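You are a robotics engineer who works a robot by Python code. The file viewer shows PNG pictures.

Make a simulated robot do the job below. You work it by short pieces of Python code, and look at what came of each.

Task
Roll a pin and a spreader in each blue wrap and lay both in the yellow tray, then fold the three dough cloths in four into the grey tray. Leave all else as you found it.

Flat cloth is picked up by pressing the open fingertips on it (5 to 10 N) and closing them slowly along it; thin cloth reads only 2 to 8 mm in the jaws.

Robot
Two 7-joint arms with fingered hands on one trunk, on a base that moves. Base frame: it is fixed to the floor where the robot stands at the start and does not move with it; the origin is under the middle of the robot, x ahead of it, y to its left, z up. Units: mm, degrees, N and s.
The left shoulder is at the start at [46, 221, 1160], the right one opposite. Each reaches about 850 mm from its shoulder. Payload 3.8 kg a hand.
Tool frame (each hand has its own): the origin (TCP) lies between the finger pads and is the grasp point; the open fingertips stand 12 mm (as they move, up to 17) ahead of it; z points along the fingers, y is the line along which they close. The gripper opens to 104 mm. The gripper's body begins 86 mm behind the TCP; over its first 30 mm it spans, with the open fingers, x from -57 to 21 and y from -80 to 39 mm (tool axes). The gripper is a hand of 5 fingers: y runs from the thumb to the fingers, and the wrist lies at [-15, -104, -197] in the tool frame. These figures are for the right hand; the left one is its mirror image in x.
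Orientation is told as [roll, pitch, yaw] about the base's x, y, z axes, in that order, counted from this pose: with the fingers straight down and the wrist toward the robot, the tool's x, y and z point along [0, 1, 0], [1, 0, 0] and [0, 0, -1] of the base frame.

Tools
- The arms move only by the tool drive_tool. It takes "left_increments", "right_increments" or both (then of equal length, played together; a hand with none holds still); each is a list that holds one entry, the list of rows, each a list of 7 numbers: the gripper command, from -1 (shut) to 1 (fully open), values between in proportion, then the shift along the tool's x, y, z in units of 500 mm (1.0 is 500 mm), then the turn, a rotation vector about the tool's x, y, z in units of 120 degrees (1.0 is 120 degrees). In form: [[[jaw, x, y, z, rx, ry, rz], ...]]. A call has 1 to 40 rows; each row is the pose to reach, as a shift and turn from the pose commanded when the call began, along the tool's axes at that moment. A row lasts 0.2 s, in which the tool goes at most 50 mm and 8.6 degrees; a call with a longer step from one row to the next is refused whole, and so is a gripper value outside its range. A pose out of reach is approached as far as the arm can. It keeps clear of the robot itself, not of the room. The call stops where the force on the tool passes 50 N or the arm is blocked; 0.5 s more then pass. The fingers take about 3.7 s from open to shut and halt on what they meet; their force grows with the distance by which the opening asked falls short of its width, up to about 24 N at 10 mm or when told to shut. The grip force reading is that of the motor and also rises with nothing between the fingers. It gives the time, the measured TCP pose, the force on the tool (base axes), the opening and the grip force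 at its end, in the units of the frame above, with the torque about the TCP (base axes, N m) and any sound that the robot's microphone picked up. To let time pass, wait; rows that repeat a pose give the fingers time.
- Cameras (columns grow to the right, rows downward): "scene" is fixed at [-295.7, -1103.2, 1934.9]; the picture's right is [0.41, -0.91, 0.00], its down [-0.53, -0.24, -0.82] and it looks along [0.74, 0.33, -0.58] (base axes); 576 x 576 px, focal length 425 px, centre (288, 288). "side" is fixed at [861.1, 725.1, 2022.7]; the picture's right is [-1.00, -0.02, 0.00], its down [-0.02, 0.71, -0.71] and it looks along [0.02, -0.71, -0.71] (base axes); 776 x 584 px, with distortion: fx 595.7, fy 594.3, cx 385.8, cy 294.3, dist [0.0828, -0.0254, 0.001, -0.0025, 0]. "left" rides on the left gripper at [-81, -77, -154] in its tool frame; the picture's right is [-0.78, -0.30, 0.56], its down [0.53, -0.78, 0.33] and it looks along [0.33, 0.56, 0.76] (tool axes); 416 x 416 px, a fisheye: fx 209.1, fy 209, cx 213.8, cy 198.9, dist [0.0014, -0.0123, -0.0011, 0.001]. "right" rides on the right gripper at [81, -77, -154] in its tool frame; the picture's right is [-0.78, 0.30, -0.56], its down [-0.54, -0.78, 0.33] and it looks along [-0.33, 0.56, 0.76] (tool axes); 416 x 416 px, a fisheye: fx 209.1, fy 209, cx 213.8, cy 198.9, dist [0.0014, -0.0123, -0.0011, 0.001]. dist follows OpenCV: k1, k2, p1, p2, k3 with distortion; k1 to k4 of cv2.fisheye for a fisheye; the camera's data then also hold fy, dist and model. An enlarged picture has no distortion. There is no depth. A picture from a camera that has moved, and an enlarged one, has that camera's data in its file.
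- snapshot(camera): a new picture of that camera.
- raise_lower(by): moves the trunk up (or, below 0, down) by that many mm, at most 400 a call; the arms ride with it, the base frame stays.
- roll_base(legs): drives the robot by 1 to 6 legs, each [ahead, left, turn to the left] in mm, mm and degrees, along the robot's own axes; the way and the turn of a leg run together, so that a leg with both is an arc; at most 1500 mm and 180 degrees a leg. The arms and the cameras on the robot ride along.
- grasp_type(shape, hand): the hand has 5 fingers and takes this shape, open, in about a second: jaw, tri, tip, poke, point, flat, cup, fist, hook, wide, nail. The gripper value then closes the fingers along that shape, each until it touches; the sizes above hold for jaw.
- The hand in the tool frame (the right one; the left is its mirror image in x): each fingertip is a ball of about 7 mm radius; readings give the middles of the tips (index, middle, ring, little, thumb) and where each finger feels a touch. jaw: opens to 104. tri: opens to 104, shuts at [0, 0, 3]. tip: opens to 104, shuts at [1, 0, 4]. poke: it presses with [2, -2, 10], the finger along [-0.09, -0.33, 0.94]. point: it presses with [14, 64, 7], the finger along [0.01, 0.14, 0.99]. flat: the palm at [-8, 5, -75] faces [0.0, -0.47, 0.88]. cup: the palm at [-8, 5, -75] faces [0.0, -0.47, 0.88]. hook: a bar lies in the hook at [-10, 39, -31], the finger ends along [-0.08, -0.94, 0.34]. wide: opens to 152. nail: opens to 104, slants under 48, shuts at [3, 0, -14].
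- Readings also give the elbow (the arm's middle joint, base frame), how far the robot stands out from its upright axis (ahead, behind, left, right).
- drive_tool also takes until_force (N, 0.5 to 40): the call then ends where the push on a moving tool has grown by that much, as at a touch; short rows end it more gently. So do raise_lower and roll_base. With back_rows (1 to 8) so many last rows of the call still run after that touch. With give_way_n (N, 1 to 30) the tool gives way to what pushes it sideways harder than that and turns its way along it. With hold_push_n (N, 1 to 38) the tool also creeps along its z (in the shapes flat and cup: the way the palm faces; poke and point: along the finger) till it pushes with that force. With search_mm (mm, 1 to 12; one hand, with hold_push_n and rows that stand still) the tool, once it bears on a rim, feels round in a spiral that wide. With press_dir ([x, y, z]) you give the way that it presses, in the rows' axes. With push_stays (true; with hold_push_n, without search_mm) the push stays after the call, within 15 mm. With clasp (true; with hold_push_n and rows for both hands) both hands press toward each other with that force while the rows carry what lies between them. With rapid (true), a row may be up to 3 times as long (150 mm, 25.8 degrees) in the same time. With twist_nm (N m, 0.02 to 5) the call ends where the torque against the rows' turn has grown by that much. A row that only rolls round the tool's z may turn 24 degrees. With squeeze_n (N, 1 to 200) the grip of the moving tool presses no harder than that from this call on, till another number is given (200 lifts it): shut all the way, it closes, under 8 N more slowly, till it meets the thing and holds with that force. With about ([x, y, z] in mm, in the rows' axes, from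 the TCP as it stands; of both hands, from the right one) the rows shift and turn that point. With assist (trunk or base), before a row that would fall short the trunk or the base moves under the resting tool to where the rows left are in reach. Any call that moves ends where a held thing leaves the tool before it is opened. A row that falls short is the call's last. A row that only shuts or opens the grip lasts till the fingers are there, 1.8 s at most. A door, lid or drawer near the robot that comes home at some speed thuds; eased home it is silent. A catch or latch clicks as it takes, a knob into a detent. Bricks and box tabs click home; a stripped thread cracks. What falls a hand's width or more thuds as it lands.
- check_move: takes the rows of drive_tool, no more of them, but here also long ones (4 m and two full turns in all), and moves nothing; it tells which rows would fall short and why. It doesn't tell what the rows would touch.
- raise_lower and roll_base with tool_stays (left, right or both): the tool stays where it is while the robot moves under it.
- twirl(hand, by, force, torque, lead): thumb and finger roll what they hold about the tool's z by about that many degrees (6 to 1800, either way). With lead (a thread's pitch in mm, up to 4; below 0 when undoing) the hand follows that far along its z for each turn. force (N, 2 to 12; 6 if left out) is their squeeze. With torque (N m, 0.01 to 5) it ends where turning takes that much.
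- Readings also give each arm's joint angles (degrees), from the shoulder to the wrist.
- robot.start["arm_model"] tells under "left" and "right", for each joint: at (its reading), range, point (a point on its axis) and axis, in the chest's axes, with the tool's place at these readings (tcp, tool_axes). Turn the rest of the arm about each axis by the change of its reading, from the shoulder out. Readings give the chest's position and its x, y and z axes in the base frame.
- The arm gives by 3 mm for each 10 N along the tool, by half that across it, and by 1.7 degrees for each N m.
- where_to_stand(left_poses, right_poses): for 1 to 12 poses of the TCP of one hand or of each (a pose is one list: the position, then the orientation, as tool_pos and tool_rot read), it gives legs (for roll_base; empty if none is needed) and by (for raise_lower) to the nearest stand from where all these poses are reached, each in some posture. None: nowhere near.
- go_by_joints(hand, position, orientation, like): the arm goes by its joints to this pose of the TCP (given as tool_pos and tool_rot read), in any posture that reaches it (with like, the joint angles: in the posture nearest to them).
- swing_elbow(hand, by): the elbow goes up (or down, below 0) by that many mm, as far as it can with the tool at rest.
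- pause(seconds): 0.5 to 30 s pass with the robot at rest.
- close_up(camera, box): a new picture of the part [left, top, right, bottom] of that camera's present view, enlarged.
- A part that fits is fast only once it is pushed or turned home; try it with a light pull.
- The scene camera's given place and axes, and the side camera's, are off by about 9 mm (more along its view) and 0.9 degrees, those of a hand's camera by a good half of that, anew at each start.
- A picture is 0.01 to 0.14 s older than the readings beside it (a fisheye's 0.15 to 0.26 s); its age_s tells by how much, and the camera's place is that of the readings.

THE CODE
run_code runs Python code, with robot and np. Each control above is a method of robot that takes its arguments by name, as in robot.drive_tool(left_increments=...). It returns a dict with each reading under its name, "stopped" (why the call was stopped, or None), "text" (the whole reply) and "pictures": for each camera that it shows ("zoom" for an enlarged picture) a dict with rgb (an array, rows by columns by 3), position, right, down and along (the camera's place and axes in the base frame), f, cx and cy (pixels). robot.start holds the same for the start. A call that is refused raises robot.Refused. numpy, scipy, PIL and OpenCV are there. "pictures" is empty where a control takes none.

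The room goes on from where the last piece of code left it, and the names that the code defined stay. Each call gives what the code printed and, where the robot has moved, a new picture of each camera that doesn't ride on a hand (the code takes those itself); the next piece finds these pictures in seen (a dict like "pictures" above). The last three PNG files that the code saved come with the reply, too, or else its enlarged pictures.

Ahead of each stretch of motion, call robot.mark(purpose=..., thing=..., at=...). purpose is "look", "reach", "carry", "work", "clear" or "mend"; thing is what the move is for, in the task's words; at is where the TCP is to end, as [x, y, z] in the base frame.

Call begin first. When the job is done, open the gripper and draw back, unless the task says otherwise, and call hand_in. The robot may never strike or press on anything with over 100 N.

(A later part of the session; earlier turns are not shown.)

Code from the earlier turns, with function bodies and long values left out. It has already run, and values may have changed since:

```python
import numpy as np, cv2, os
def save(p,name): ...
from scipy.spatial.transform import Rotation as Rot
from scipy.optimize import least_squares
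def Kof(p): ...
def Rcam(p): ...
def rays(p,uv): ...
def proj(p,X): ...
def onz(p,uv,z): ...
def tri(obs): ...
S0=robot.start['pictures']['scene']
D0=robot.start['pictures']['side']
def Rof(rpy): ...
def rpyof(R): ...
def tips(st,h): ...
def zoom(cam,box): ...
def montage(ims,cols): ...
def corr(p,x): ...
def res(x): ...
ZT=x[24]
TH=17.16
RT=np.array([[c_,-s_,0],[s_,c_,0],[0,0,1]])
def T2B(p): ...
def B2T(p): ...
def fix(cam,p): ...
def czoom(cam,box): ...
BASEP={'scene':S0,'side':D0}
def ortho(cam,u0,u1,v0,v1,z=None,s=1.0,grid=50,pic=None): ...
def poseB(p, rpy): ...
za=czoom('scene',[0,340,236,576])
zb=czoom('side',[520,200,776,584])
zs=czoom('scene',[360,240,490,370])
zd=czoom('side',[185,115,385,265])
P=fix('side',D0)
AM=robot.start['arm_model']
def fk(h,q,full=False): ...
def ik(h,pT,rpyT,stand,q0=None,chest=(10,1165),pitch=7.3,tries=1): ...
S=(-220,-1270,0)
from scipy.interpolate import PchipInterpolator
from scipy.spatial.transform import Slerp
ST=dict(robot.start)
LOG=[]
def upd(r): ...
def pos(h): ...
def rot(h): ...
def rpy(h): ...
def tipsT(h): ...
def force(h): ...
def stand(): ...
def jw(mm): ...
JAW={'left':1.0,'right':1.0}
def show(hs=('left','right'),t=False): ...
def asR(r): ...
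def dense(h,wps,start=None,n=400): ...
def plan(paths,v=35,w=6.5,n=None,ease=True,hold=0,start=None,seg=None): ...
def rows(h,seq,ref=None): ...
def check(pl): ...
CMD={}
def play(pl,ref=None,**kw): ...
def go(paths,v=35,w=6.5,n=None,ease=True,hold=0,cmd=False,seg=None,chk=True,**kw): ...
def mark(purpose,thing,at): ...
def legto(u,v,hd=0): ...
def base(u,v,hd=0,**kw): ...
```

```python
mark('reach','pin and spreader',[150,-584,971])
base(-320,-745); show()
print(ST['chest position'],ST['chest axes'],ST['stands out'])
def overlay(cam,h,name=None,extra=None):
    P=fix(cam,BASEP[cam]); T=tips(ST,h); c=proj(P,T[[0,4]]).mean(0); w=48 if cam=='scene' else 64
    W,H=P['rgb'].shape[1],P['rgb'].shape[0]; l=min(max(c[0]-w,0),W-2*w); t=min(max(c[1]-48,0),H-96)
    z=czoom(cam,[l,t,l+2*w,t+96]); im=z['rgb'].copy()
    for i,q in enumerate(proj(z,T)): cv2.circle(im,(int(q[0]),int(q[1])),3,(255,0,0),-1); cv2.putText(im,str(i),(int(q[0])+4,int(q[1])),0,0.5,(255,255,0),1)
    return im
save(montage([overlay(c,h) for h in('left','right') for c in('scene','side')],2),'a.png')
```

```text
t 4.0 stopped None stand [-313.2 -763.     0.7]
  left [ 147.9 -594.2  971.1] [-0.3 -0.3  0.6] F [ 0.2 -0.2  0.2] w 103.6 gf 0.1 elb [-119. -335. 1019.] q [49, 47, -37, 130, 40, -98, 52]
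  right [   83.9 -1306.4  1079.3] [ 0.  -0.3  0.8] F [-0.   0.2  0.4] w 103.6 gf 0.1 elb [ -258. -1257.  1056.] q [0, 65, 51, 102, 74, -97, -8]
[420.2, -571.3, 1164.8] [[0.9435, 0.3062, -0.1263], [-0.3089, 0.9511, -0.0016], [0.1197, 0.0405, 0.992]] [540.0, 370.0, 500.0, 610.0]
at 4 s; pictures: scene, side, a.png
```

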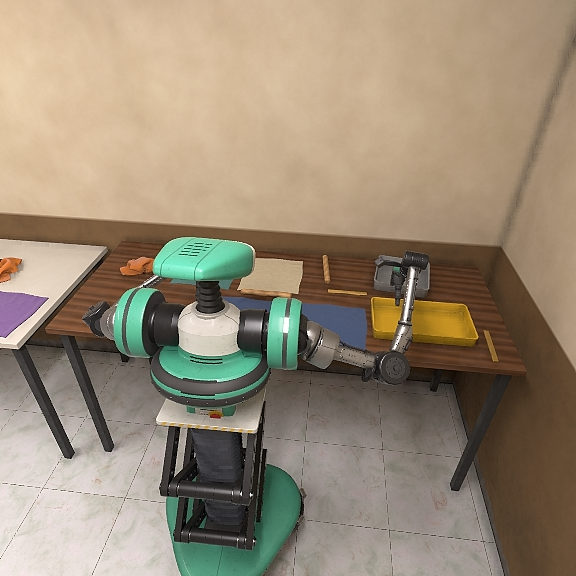

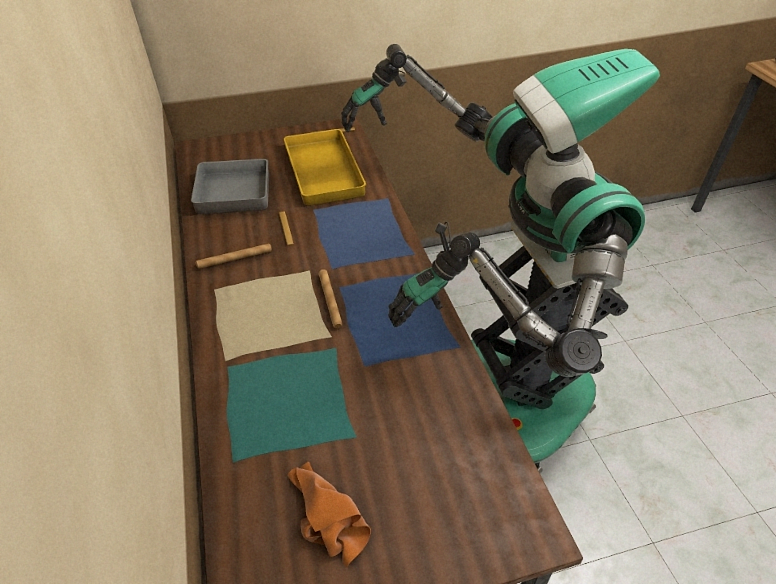

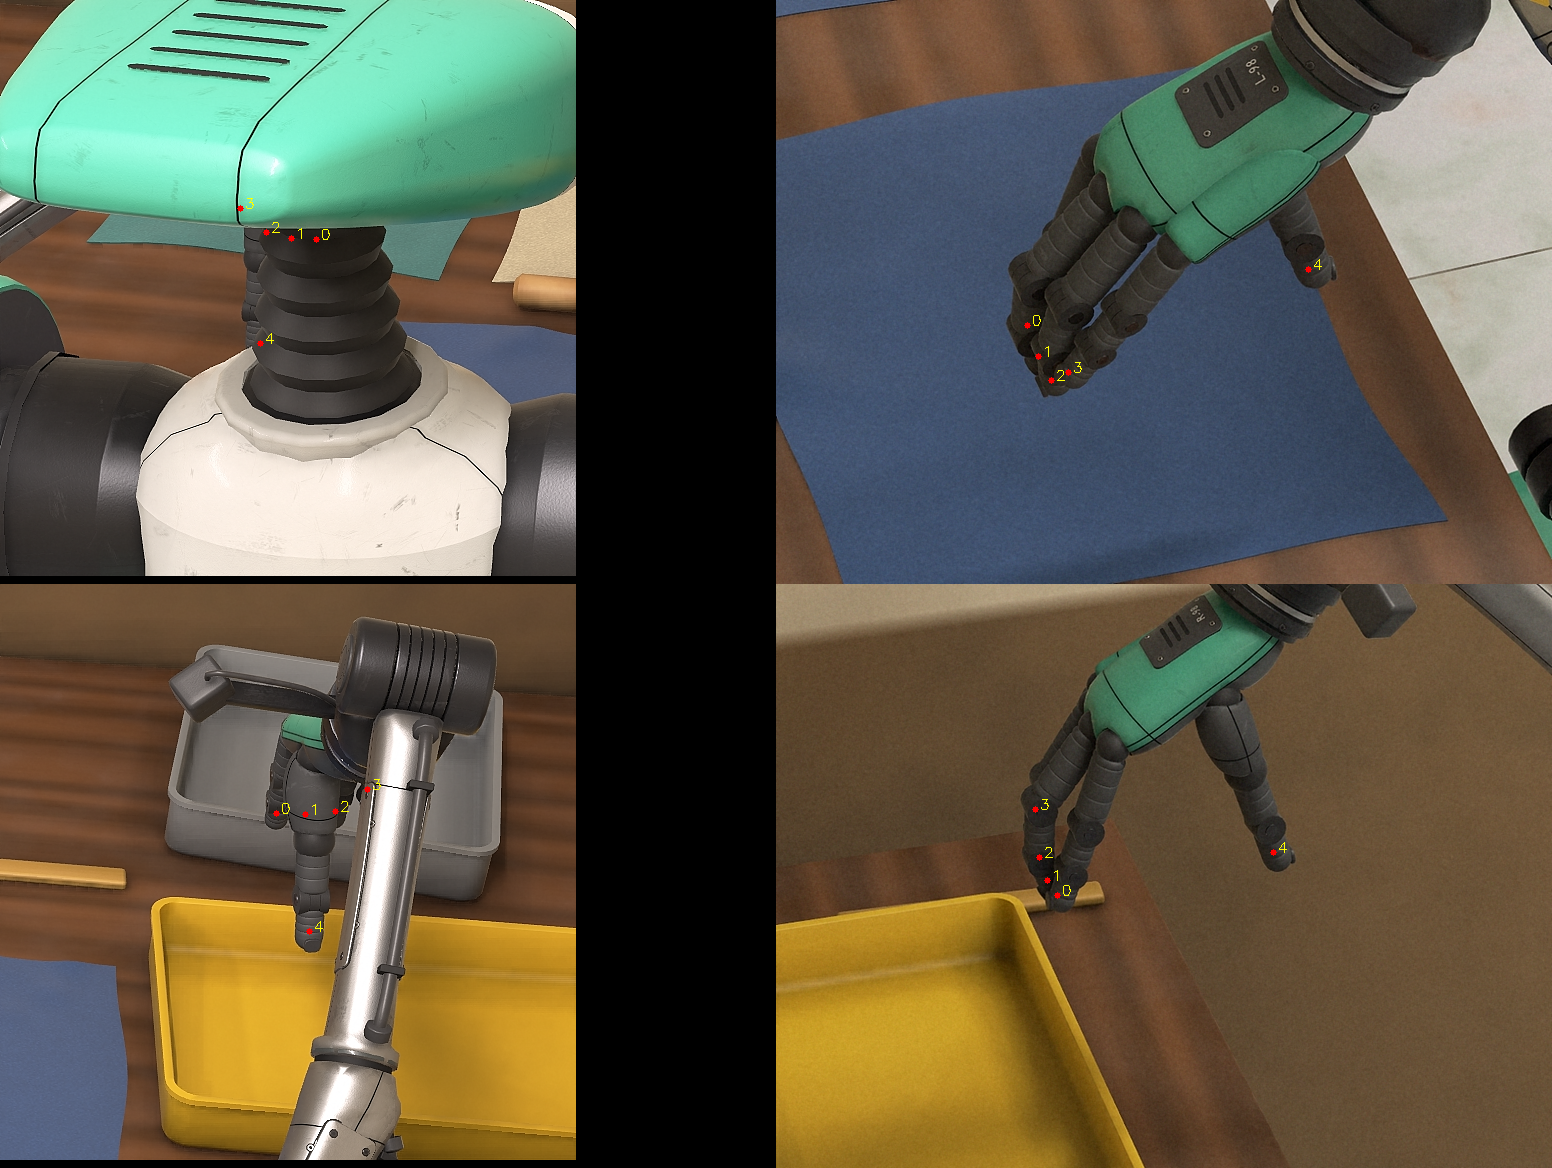

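```python
_go=go
def go(paths,v=35,w=6.5,n=None,ease=True,hold=0,cmd=False,seg=None,chk=True,**kw):
    st0={h:CMD[h] for h in paths} if cmd else None
    pl=plan(paths,v,w,n,ease,hold,st0,seg)
    if chk:
        t=check(pl)
        if 'every row is in reach' not in t: print('CHECK:',t); raise RuntimeError('reach')
    return play(pl,ref=st0,**kw)
def shape(s,h):
    upd(robot.grasp_type(shape=s,hand=h)); JAW[h]=1.0
mark('reach','pin and spreader',[386,-1164,870])
shape('nail','right'); print(ST['right_fingertips'],ST['right_width'])
go({'left':[([290,-770,940],[0,0,-1],55),([320.5,-818,895],[0,0,-1],48)],
    'right':[([335,-1190,935],[0,0,-0.5],40),([386,-1167,868],[0,0,-0.5],32)]},v=30,hold=2)
show(t=True); print(ST['right_fingertips'],ST['left_fingertips'])
def hand(h,k=2):
    p=robot.snapshot(camera=h)['pictures'][h]; return p,cv2.resize(p['rgb'],None,fx=k,fy=k,interpolation=cv2.INTER_CUBIC)
save(montage([overlay('side','left'),overlay('side','right'),overlay('scene','left'),overlay('scene','right')],2),'a.png')
save(montage([hand('left')[1],hand('right')[1]],2),'b.png')
```

```text
[[0.9, 58.4, 2.7], [-8.4, -4.1, -41.7], [-24.0, -6.9, -52.2], [-36.1, -8.6, -54.3], [-0.3, -59.1, 1.6]] 103.0
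CHECK: right hand would fall short: row 16, 17, 18 (row 16: joint 1, 2 at its end (1 is at the shoulder); short by 4.0 mm and 0.0 degrees; another posture of the arm reaches the last pose; with assist the robot looks for a place from which the rows are in reach)
left fingertips at the last pose, as now bent (base frame): [[1097.0, -429.0, 892.0], [1094.0, -413.0, 891.0], [1090.0, -396.0, 895.0], [1083.0, -383.0, 914.0], [983.0, -456.0, 893.0]]
right fingertips at the last pose, as now bent (base frame): [[1261.0, -736.0, 865.0], [1204.0, -763.0, 910.0], [1206.0, -780.0, 920.0], [1209.0, -791.0, 923.0], [1149.0, -771.0, 866.0]]
Traceback (most recent call last):
  File "code13", line 14, in <module>
    go({'left':[([290,-770,940],[0,0,-1],55),([320.5,-818,895],[0,0,-1],48)],
    ~~^^^^^^^^^^^^^^^^^^^^^^^^^^^^^^^^^^^^^^^^^^^^^^^^^^^^^^^^^^^^^^^^^^^^^^^
  File "code13", line 8, in go
    if 'every row is in reach' not in t: print('CHECK:',t); raise RuntimeError('reach')
                                                            ^^^^^^^^^^^^^^^^^^^^^^^^^^^
RuntimeError: reach
at 5 s; pictures: scene, side
```

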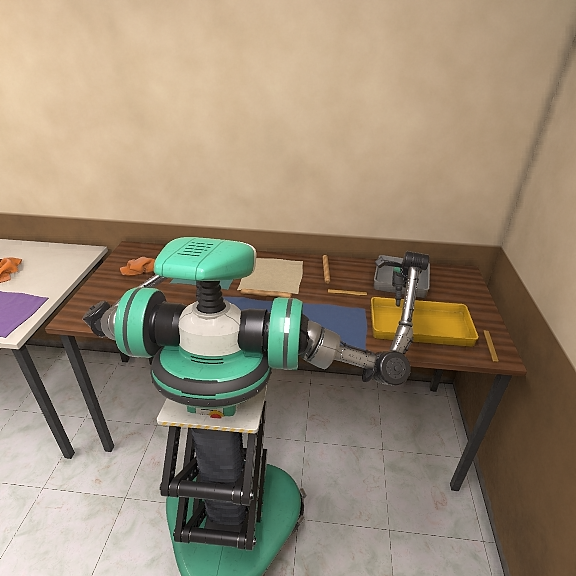

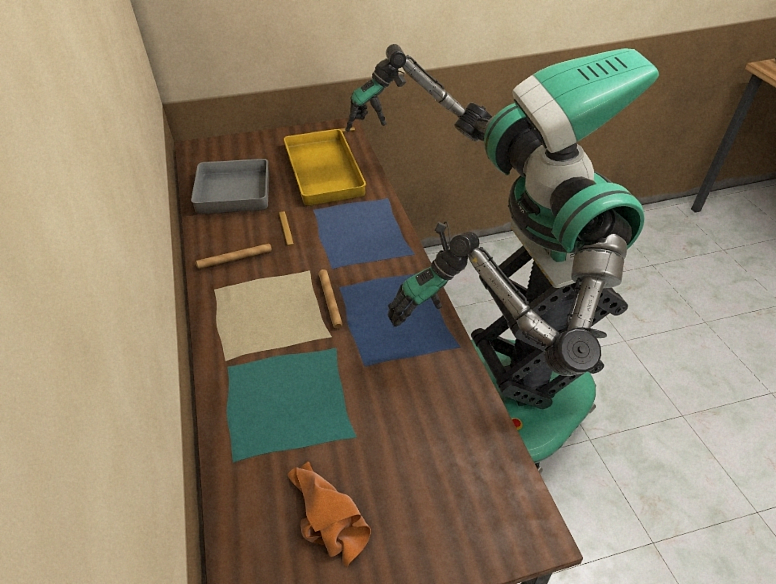

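```python
for via in ([250,-1170,980],[200,-1150,960],[150,-1170,950],[300,-1170,1000]):
    print(via,check(plan({'right':[(via,[0,0,-0.5],40),([386,-1167,868],[0,0,-0.5],32),([386,-1167,835],)]})).split('\n')[0])
S=stand(); print(ik('right',[386,-1167,868],[0,0,0],S,q0=ST['right_joint angles']), ik('right',[386,-1167,845],[0,0,0],S,q0=[45,30,-10,70,30,-70,0]))
```

```text
[250, -1170, 980] right hand would fall short: row 13, 14, 15 (row 13: joint 1, 2 at its end (1 is at the shoulder); short by 3.0 mm and 0.0 degrees; another posture of the arm reaches the last pose; with assist the robot looks for a place from which the rows are in reach)
[200, -1150, 960] every row is in reach
[150, -1170, 950] every row is in reach
[300, -1170, 1000] right hand would fall short: row 14, 15, 16 (row 14: joint 1, 2 at its end (1 is at the shoulder); short by 5.0 mm and 0.0 degrees; another posture of the arm reaches the last pose; with assist the robot looks for a place from which the rows are in reach)
(np.float64(0.0), array([ 58.,  26.,  -5.,  51.,  28., -67., -13.]), array([  -35., -1104.,  1017.])) (np.float64(0.0), array([ 58.,  28., -10.,  49.,  33., -63., -11.]), array([  -39., -1111.,  1017.]))
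at 5 s; pictures: scene, side
```

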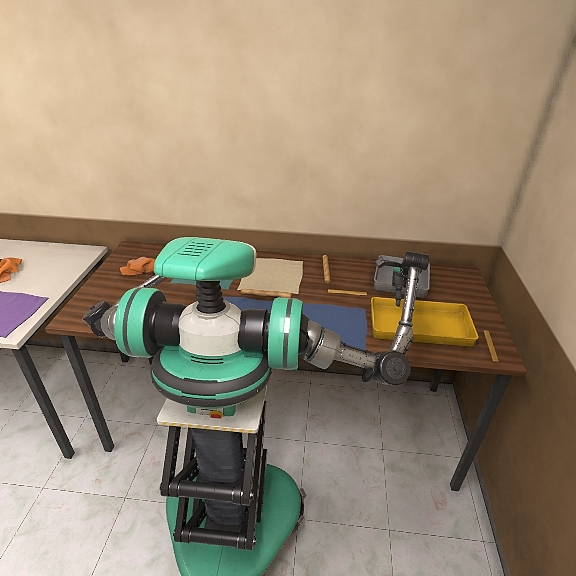

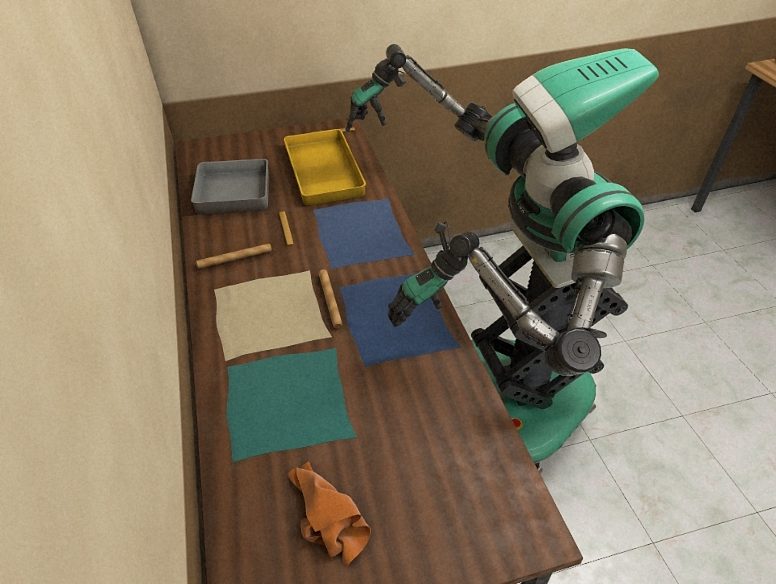

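```python
def hand(h,k=2):
    p=robot.snapshot(camera=h)['pictures'][h]; return p,cv2.resize(p['rgb'],None,fx=k,fy=k,interpolation=cv2.INTER_CUBIC)
go({'left':[([250,-730,950],[0,0,-1],65),([320.5,-818,895],[0,0,-1],48)],
    'right':[([190,-1160,950],[0,0,-0.5],55),([386,-1167,868],[0,0,-0.5],32)]},v=30,hold=2)
show(t=True); print(ST['right_fingertips'],ST['left_fingertips'])
save(montage([overlay('side','left'),overlay('side','right'),overlay('scene','left'),overlay('scene','right')],2),'a.png')
save(montage([hand('left')[1],hand('right')[1]],2),'b.png')
```

```text
t 8.8 stopped None stand [-313.3 -762.9    0.7]
  left [ 320.9 -817.8  894.6] [-0.   0.2 -1.1] F [0.  0.  0.1] w 48.2 gf 0.1 elb [  -7. -565. 1040.] q [70, -1, -58, 63, 22, -78, 49]
    tips [[351.7, -824.1, 890.3], [352.8, -807.1, 890.5], [353.5, -790.8, 894.0], [355.9, -774.7, 907.0], [289.4, -816.8, 891.7]]
  right [  386.1 -1166.7   868.2] [ 0.2  0.3 -0.4] F [-0.  -0.1  0. ] w 31.9 gf 0.1 elb [  -43. -1132.  1045.] q [64, 34, -27, 47, 45, -61, -6]
    tips [[409.4, -1164.7, 882.2], [382.1, -1175.4, 915.1], [378.4, -1192.1, 922.7], [377.8, -1204.1, 930.4], [361.6, -1164.2, 882.7]]
   left_mean force: [0.05, -0.15, -0.27] | right_mean force: [0.34, -0.13, -0.17] | left joints allow a turn about the tool's z of: [80.0, -40.0] | right joints allow a turn about the tool's z of: [70.0, -20.0]
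[[2.2, 23.2, -14.1], [-8.5, -4.2, -46.9], [-25.2, -7.9, -54.5], [-37.2, -8.4, -62.3], [2.4, -24.6, -14.4]] [[-5.8, 30.9, 4.2], [11.3, 31.7, 4.0], [27.6, 32.1, 0.5], [43.7, 34.2, -12.5], [0.4, -31.5, 3.0]]
at 9 s; pictures: scene, side, a.png, b.png
```

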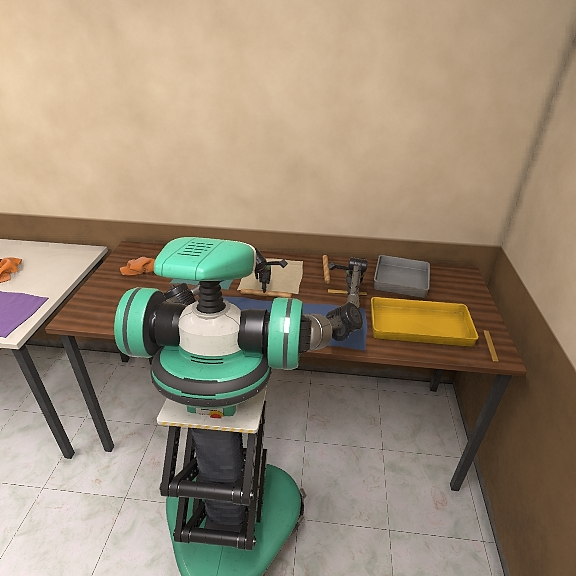

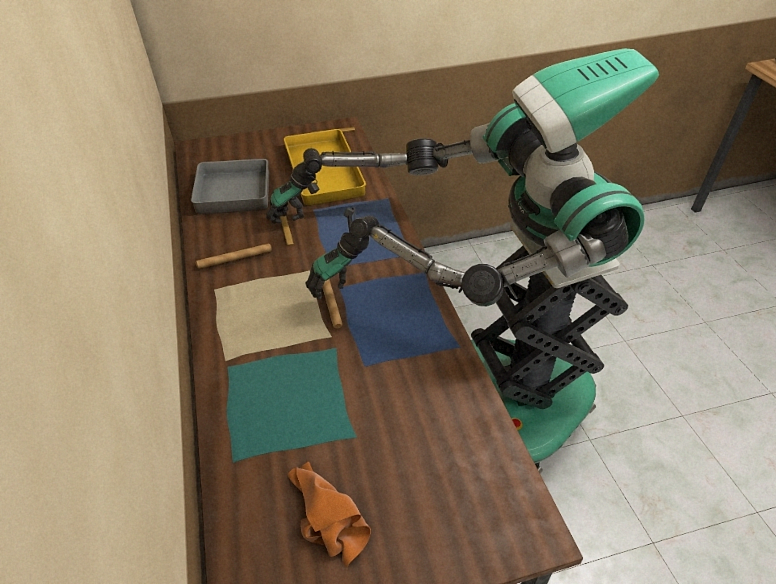

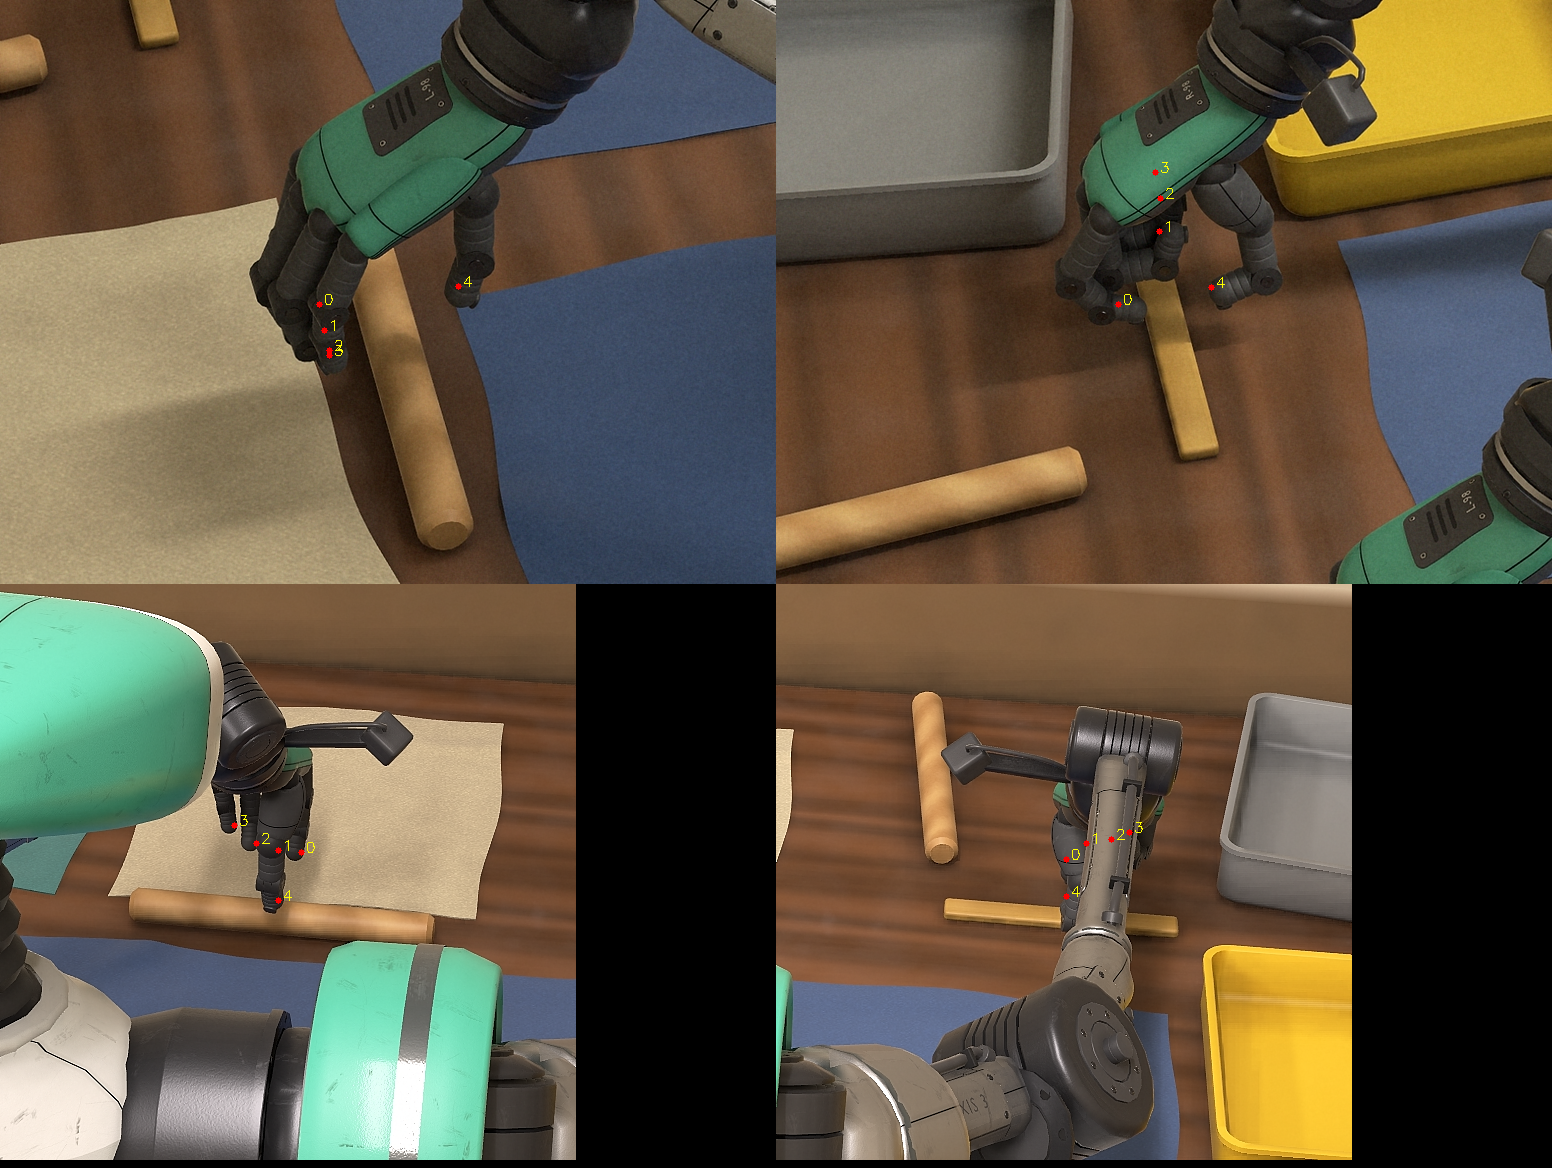

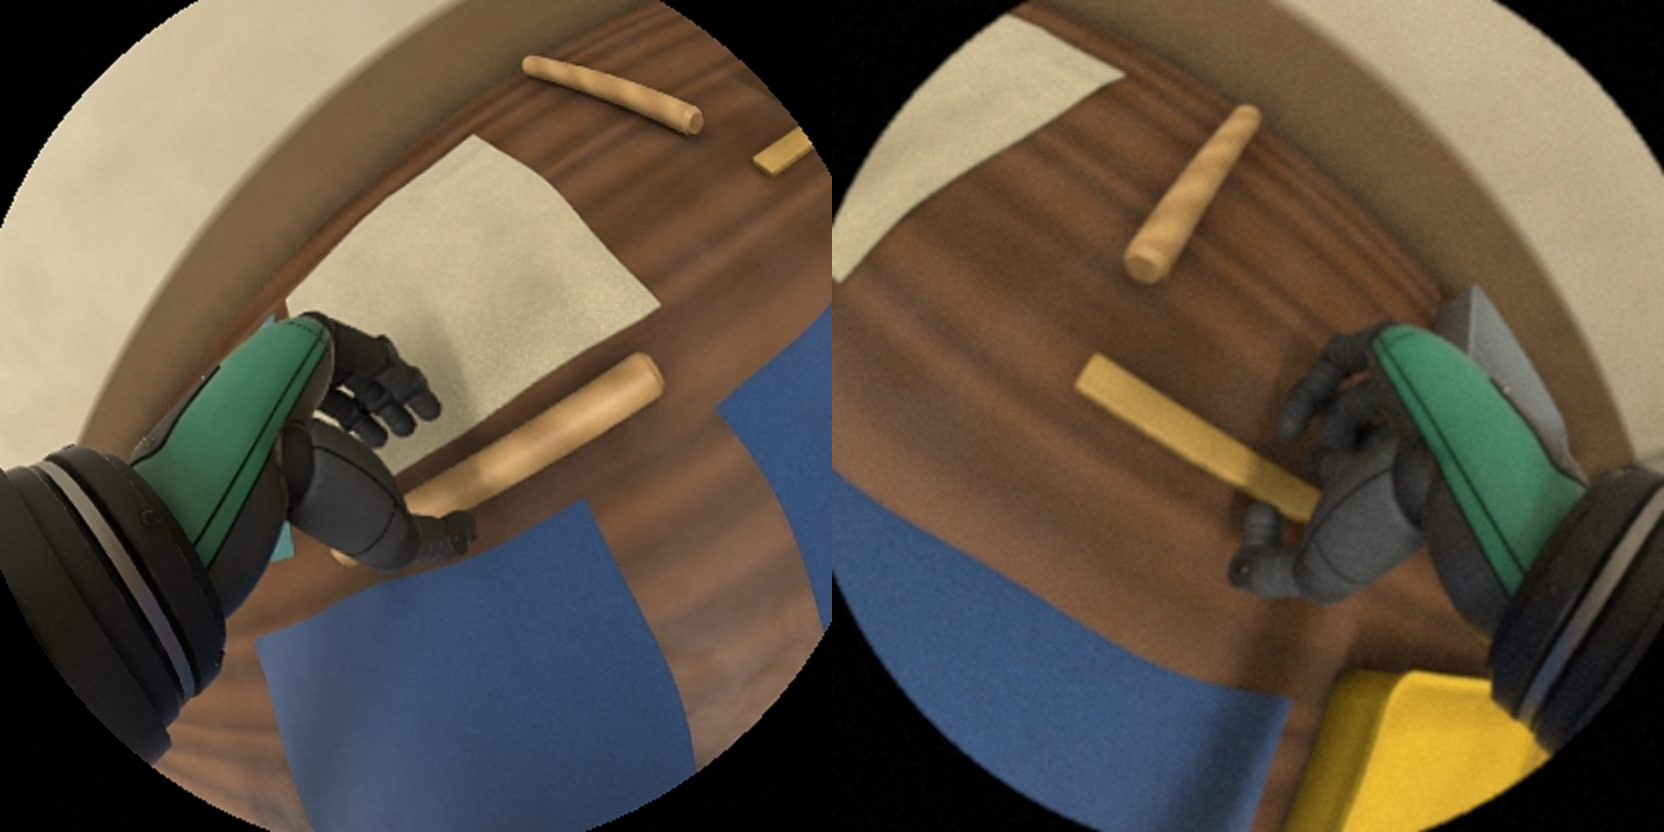

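```python
def hov(h,pts=None,box=None,k=2):
    p=robot.snapshot(camera=h)['pictures'][h]
    if box is not None: p=zoom(h,box); k=2
    im=cv2.resize(p['rgb'],None,fx=k,fy=k,interpolation=cv2.INTER_CUBIC)
    for q in proj(p,tips(ST,h)): cv2.circle(im,(int(q[0]*k+k/2),int(q[1]*k+k/2)),3,(255,0,0),-1)
    if pts is not None:
        for q in proj(p,T2B(pts)): cv2.circle(im,(int(q[0]*k+k/2),int(q[1]*k+k/2)),3,(0,255,255),-1)
    return p,im
pl_,il=hov('left',[[322.5,-703,ZT+12.5],[318.5,-923,ZT+12.5],[285,-859,ZT+1],[352,-951,ZT+2],[624,-949,ZT+2],[287,-561,ZT+1],[287,-939,ZT+1]])
pr_,ir=hov('right',[[396.5,-1079,ZT+6],[376.5,-1079,ZT+6],[376,-1164,ZT+6],[396,-1164,ZT+6],[352,-951,ZT+2],[624,-949,ZT+2],[285,-1238,ZT+1]])
save(montage([il,ir],2),'a.png')
save(montage([ortho('right',250,450,-1300,-1020,z=ZT+6,s=3,grid=20,pic=pr_),ortho('left',220,420,-980,-700,z=ZT+12.5,s=3,grid=20,pic=pl_)],2),'b.png')
```

```text
at 9 s; pictures: a.png, b.png
```

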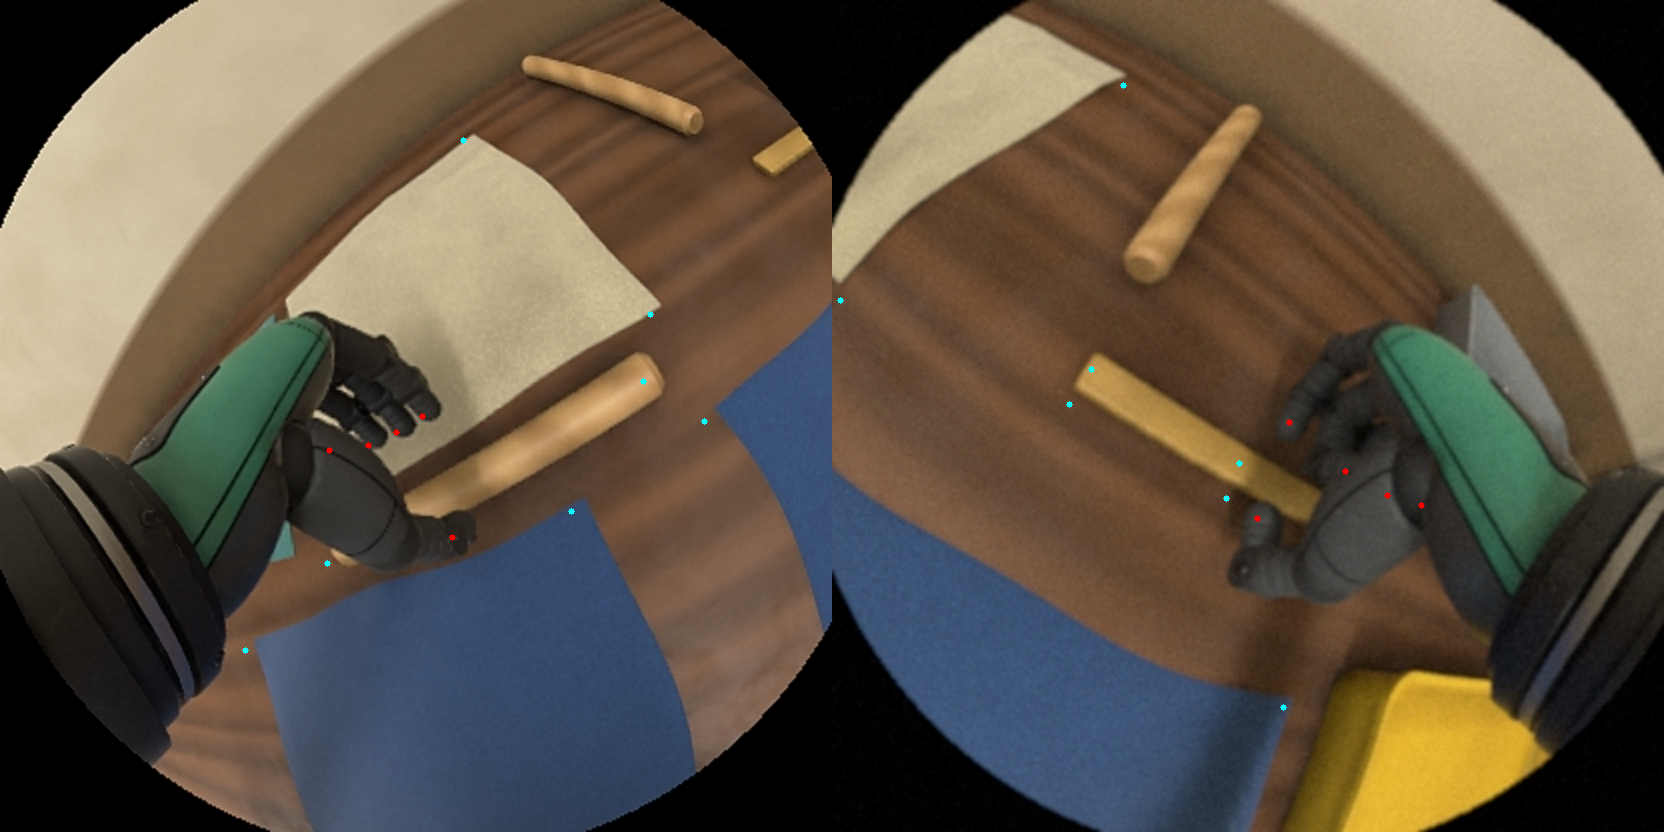

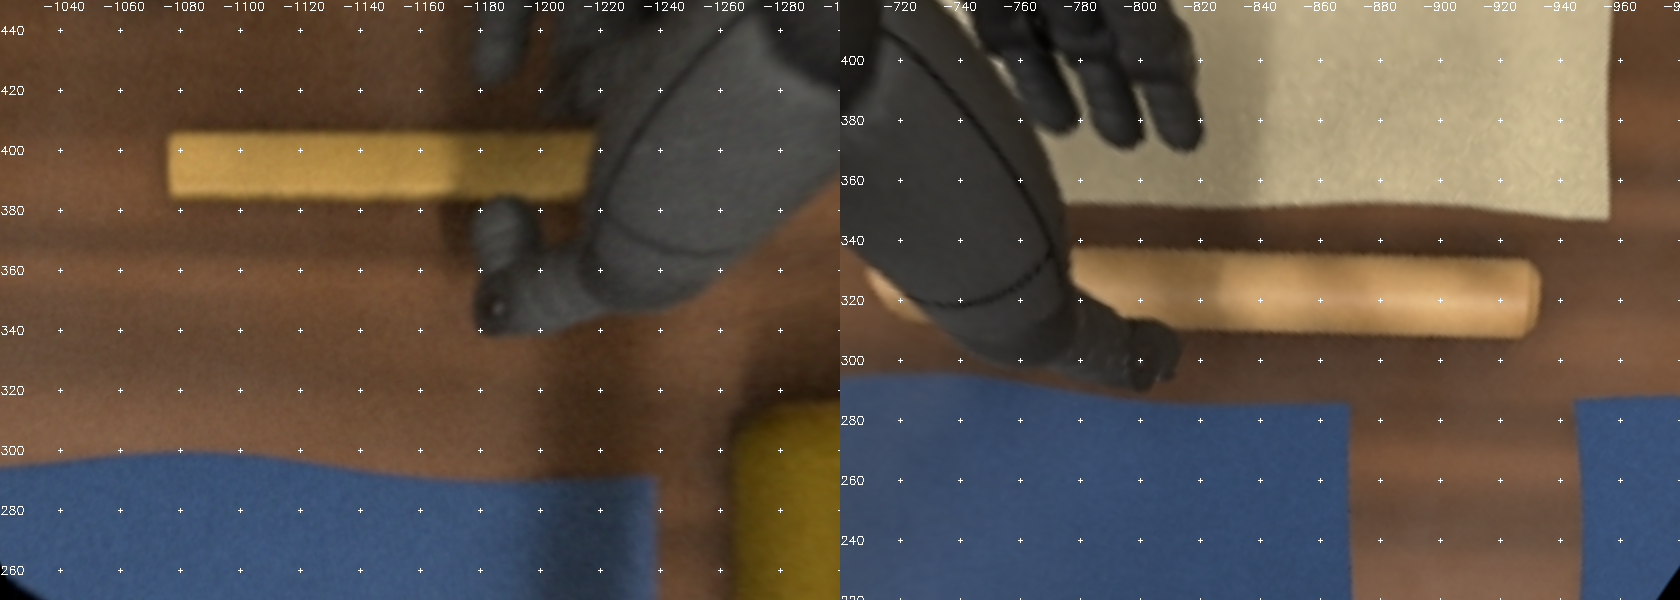

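```python
mark('reach','pin and spreader',[392,-1166,836])
go({'left':[([322,-818,860],[0,0,-1],44)],'right':[([392,-1166,845],[0,0,-0.3],32)]},v=12)
show()
go({'right':[([392,-1166,826],[0,0,-0.3],32)]},v=2.5,ease=False,until_force=3)
show(['right'],t=True)
```

```text
t 10.1 stopped None stand [-313.3 -762.9    0.7]
  left [ 322.  -817.6  860.8] [ 0.  -0.2 -1.1] F [ 0.1 -0.1  0.2] w 44.2 gf 0.0 elb [ -13. -566. 1027.] q [67, -1, -59, 61, 20, -74, 50]
  right [  391.6 -1166.1   844.6] [-0.3 -0.2 -0.4] F [-0.1 -0.2  0. ] w 31.7 gf 0.0 elb [  -39. -1123.  1042.] q [64, 32, -27, 43, 44, -57, -7]
   left joints allow a turn about the tool's z of: [70.0, -40.0] | right joints allow a turn about the tool's z of: [60.0, -20.0]
t 11.4 stopped stopped in row 4 (right hand): the force on the tool changed by as much as was asked; the commanded pose now lies on the row's line, as far along as the tool got stand [-313.3 -762.9    0.7]
  right [  392.5 -1166.5   842.1] [-0.3 -0.3 -0.4] F [0.2 0.  1.1] w 32.6 gf 0.0 elb [  -37. -1122.  1042.] q [64, 32, -27, 42, 44, -56, -8]
    tips [[415.6, -1164.4, 856.3], [388.0, -1174.7, 889.0], [384.1, -1191.4, 896.7], [383.5, -1203.3, 904.5], [368.5, -1164.2, 858.6]]
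   right_touch: [[5.9, 18.9, -7.4], -, -, -, -] | right joints allow a turn about the tool's z of: [60.0, -20.0] | stopped in row 4 (right hand): the force on the tool changed by as much as was asked; the commanded pose now lies on the row's line, as far along as the tool got
at 11 s; pictures: scene, side
```

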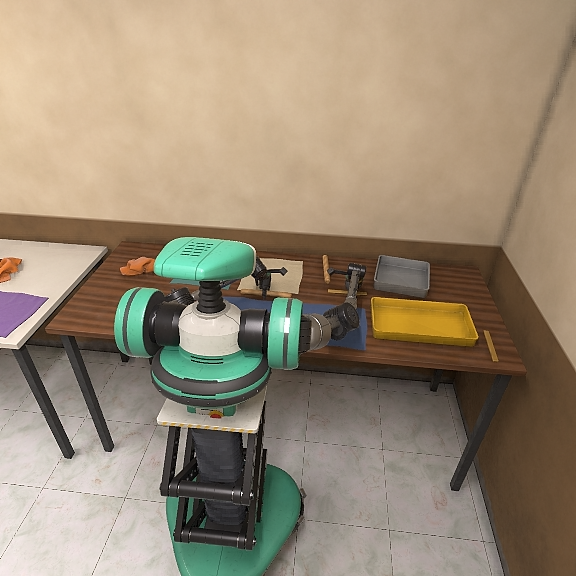

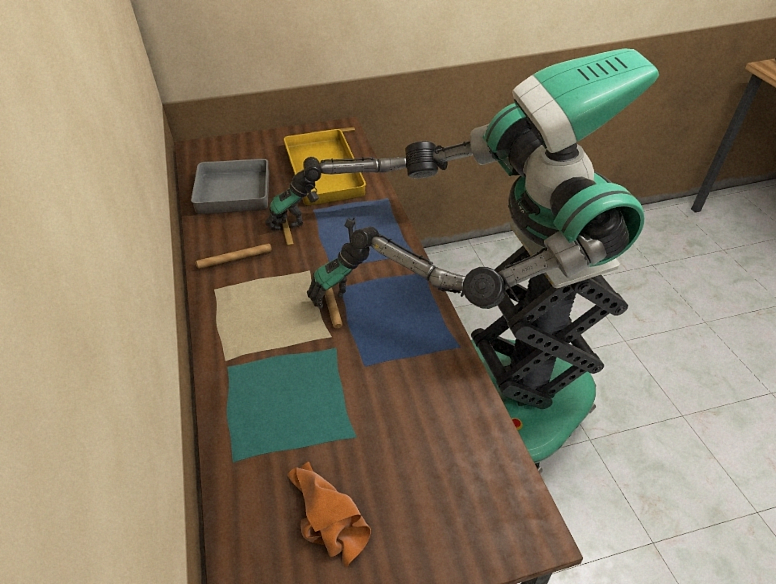

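```python
pr_=zoom('right',[165,180,265,290]); pl_=zoom('left',[170,170,280,290])
save(montage([cv2.resize(pr_['rgb'],None,fx=1.5,fy=1.5),cv2.resize(pl_['rgb'],None,fx=1.5,fy=1.5)],2),'a.png')
save(montage([overlay('side','left'),overlay('side','right')],2),'b.png')
```

```text
at 11 s; pictures: a.png, b.png
```

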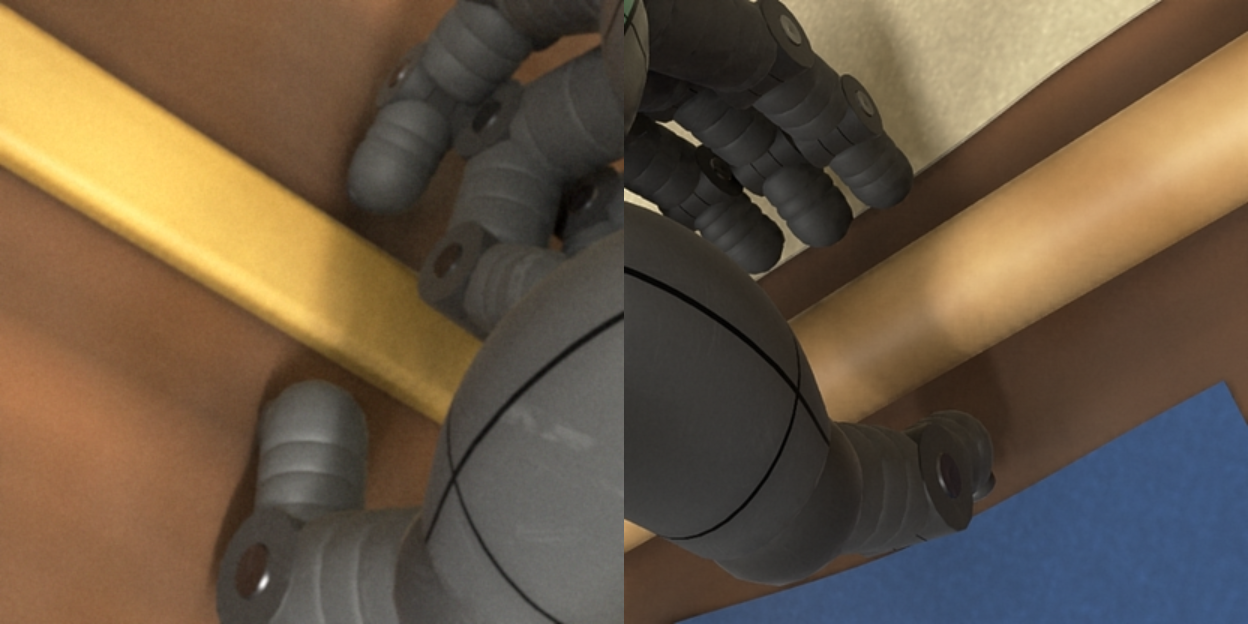

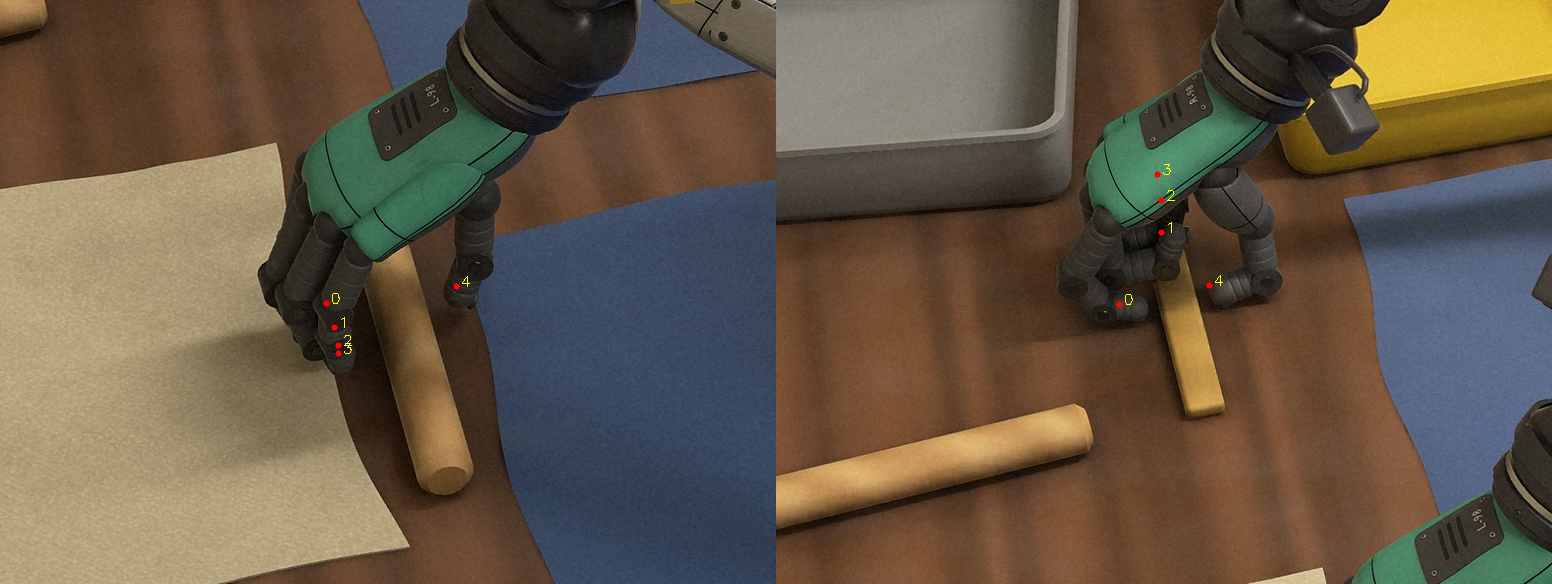

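```python
def still(hs,mm,n=1,**kw):
    hs=[hs] if isinstance(hs,str) else hs
    r=upd(robot.drive_tool(**{h+'_increments':[[[jw(mm),0,0,0,0,0,0]]*n] for h in hs},**kw)); LOG.append(r['text'])
    for h in hs: JAW[h]=jw(mm)
    return r
still('right',0,3,squeeze_n=5,hold_push_n=3); show(['right'],t=True)
go({'left':[(pos('left')+[0,0,2.5],None,30)]},n=2,ease=False)
still('left',0,2,squeeze_n=10); show(['left'],t=True)
```

```text
t 13.6 stopped None stand [-313.3 -762.9    0.7]
  right [  391.8 -1165.9   842.3] [-0.3 -0.4 -0.4] F [-0.2 -0.   2.9] w 14.7 gf 5.3 elb [  -39. -1123.  1041.] q [64, 32, -27, 42, 44, -56, -8]
    tips [[406.0, -1162.3, 855.7], [388.2, -1174.2, 898.9], [385.6, -1190.4, 904.7], [384.0, -1201.6, 911.6], [375.0, -1162.8, 856.8]]
   left_mean force: [0.2, -0.06, -0.1] | right_mean force: [0.29, -0.27, 3.27] | right_touch: [[2.1, 10.0, -10.2], -, -, -, [1.8, -11.1, -13.5]] | right joints allow a turn about the tool's z of: [60.0, -10.0]
t 16.0 stopped None stand [-313.3 -762.9    0.7]
  left [ 321.6 -817.7  863.1] [-0.  -0.3 -1.2] F [ 0.5 -0.1  1. ] w 20.2 gf 10.5 elb [ -13. -566. 1028.] q [67, -1, -59, 61, 20, -74, 50]
    tips [[337.3, -824.6, 859.9], [337.2, -807.4, 858.9], [335.2, -790.4, 863.5], [335.9, -776.3, 875.3], [303.3, -818.8, 860.5]]
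   left_mean force: [0.19, -0.03, 0.53] | left_touch: [[-6.2, 9.3, 5.3], [11.3, 10.2, 5.1], [27.4, 8.0, 2.5], -, [0.0, -12.3, 4.1]] | right_mean force: [-0.04, -0.23, 2.82] | right_touch: [[1.9, 9.6, -10.1], -, -, -, [2.7, -10.5, -13.1]] | left joints allow a turn about the tool's z of: [70.0, -40.0]
at 16 s; pictures: scene, side
```

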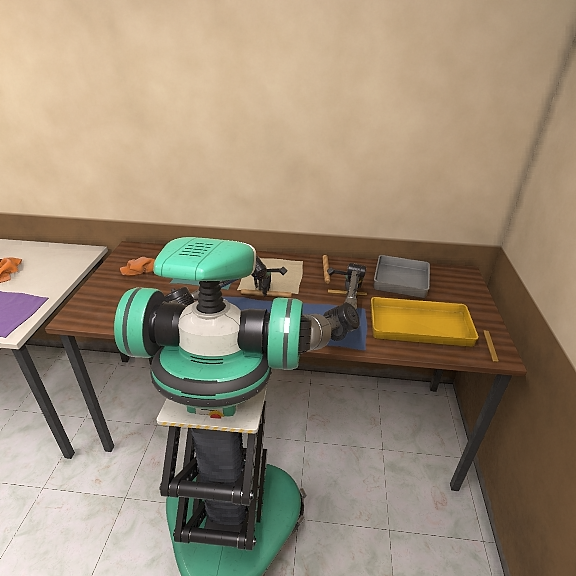

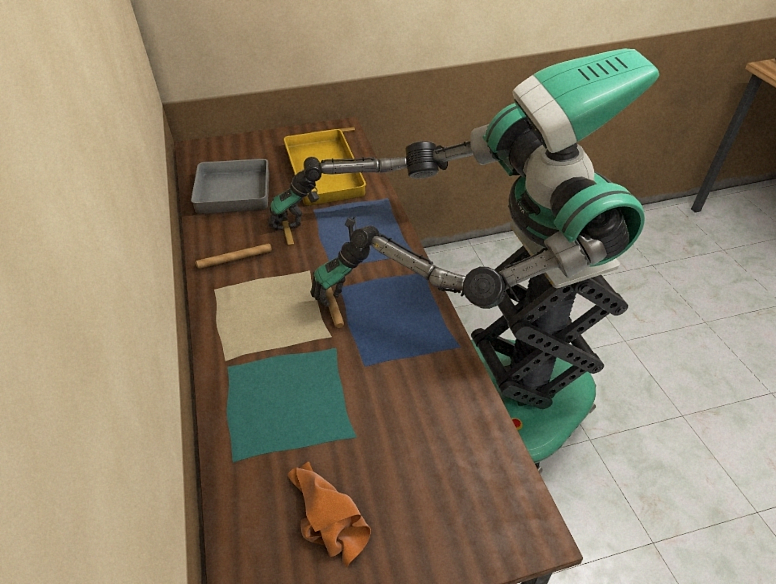

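```python
mark('carry','spreader',[125,-709,860])
pL,pR=pos('left'),pos('right')
pl={'left':[(pL+[0,0,30],),([280,-720,925],[0,0,-1]),([190,-500,925],[0,0,-1])],
    'right':[(pR+[0,0,30],),([290,-1010,905],[0,0,-.4]),([125,-709,862],[0,0,-.4])]}
print(check(plan({'left':pl['left']+[([190,-500,925],)],'right':pl['right']+[([125,-709,838],)]},v=28,seg=np.array([4,1,1,1]))))
go(pl,v=28,seg=np.array([4,1,1]),hold=1); show()
save(montage([overlay('side','left'),overlay('side','right')],2),'b.png')
save(montage([hand('left')[1],hand('right')[1]],2),'a.png')
```

```text
every row is in reach
left fingertips at the last pose, as now bent (base frame): [[839.0, -176.0, 922.0], [833.0, -160.0, 921.0], [827.0, -145.0, 925.0], [823.0, -131.0, 937.0], [805.0, -181.0, 923.0]]
right fingertips at the last pose, as now bent (base frame): [[834.0, -386.0, 852.0], [821.0, -403.0, 896.0], [823.0, -419.0, 903.0], [827.0, -431.0, 908.0], [804.0, -395.0, 854.0]]
t 17.2 stopped stopped in row 5 (left hand): the held thing left the tool; the commanded pose is now the measured one stand [-313.3 -762.9    0.7]
  left [ 321.6 -817.5  889.4] [-0.  -0.4 -1.1] F [-0.3 -0.2 -0.3] w 5.9 gf 0.1 elb [  -9. -566. 1036.] q [69, -1, -58, 63, 21, -77, 49]
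  right [  391.9 -1165.9   866.5] [-0.3 -0.3 -0.5] F [ 0.1 -0.1 -0.4] w 14.3 gf 5.0 elb [  -39. -1128.  1046.] q [65, 33, -27, 45, 44, -60, -6]
   right_touch: [[1.5, 10.0, -11.6], -, -, -, [1.9, -9.8, -12.6]] | left joints allow a turn about the tool's z of: [80.0, -40.0] | right joints allow a turn about the tool's z of: [70.0, -20.0] | stopped in row 5 (left hand): the held thing left the tool; the commanded pose is now the measured one
at 17 s; pictures: scene, side, b.png, a.png
```

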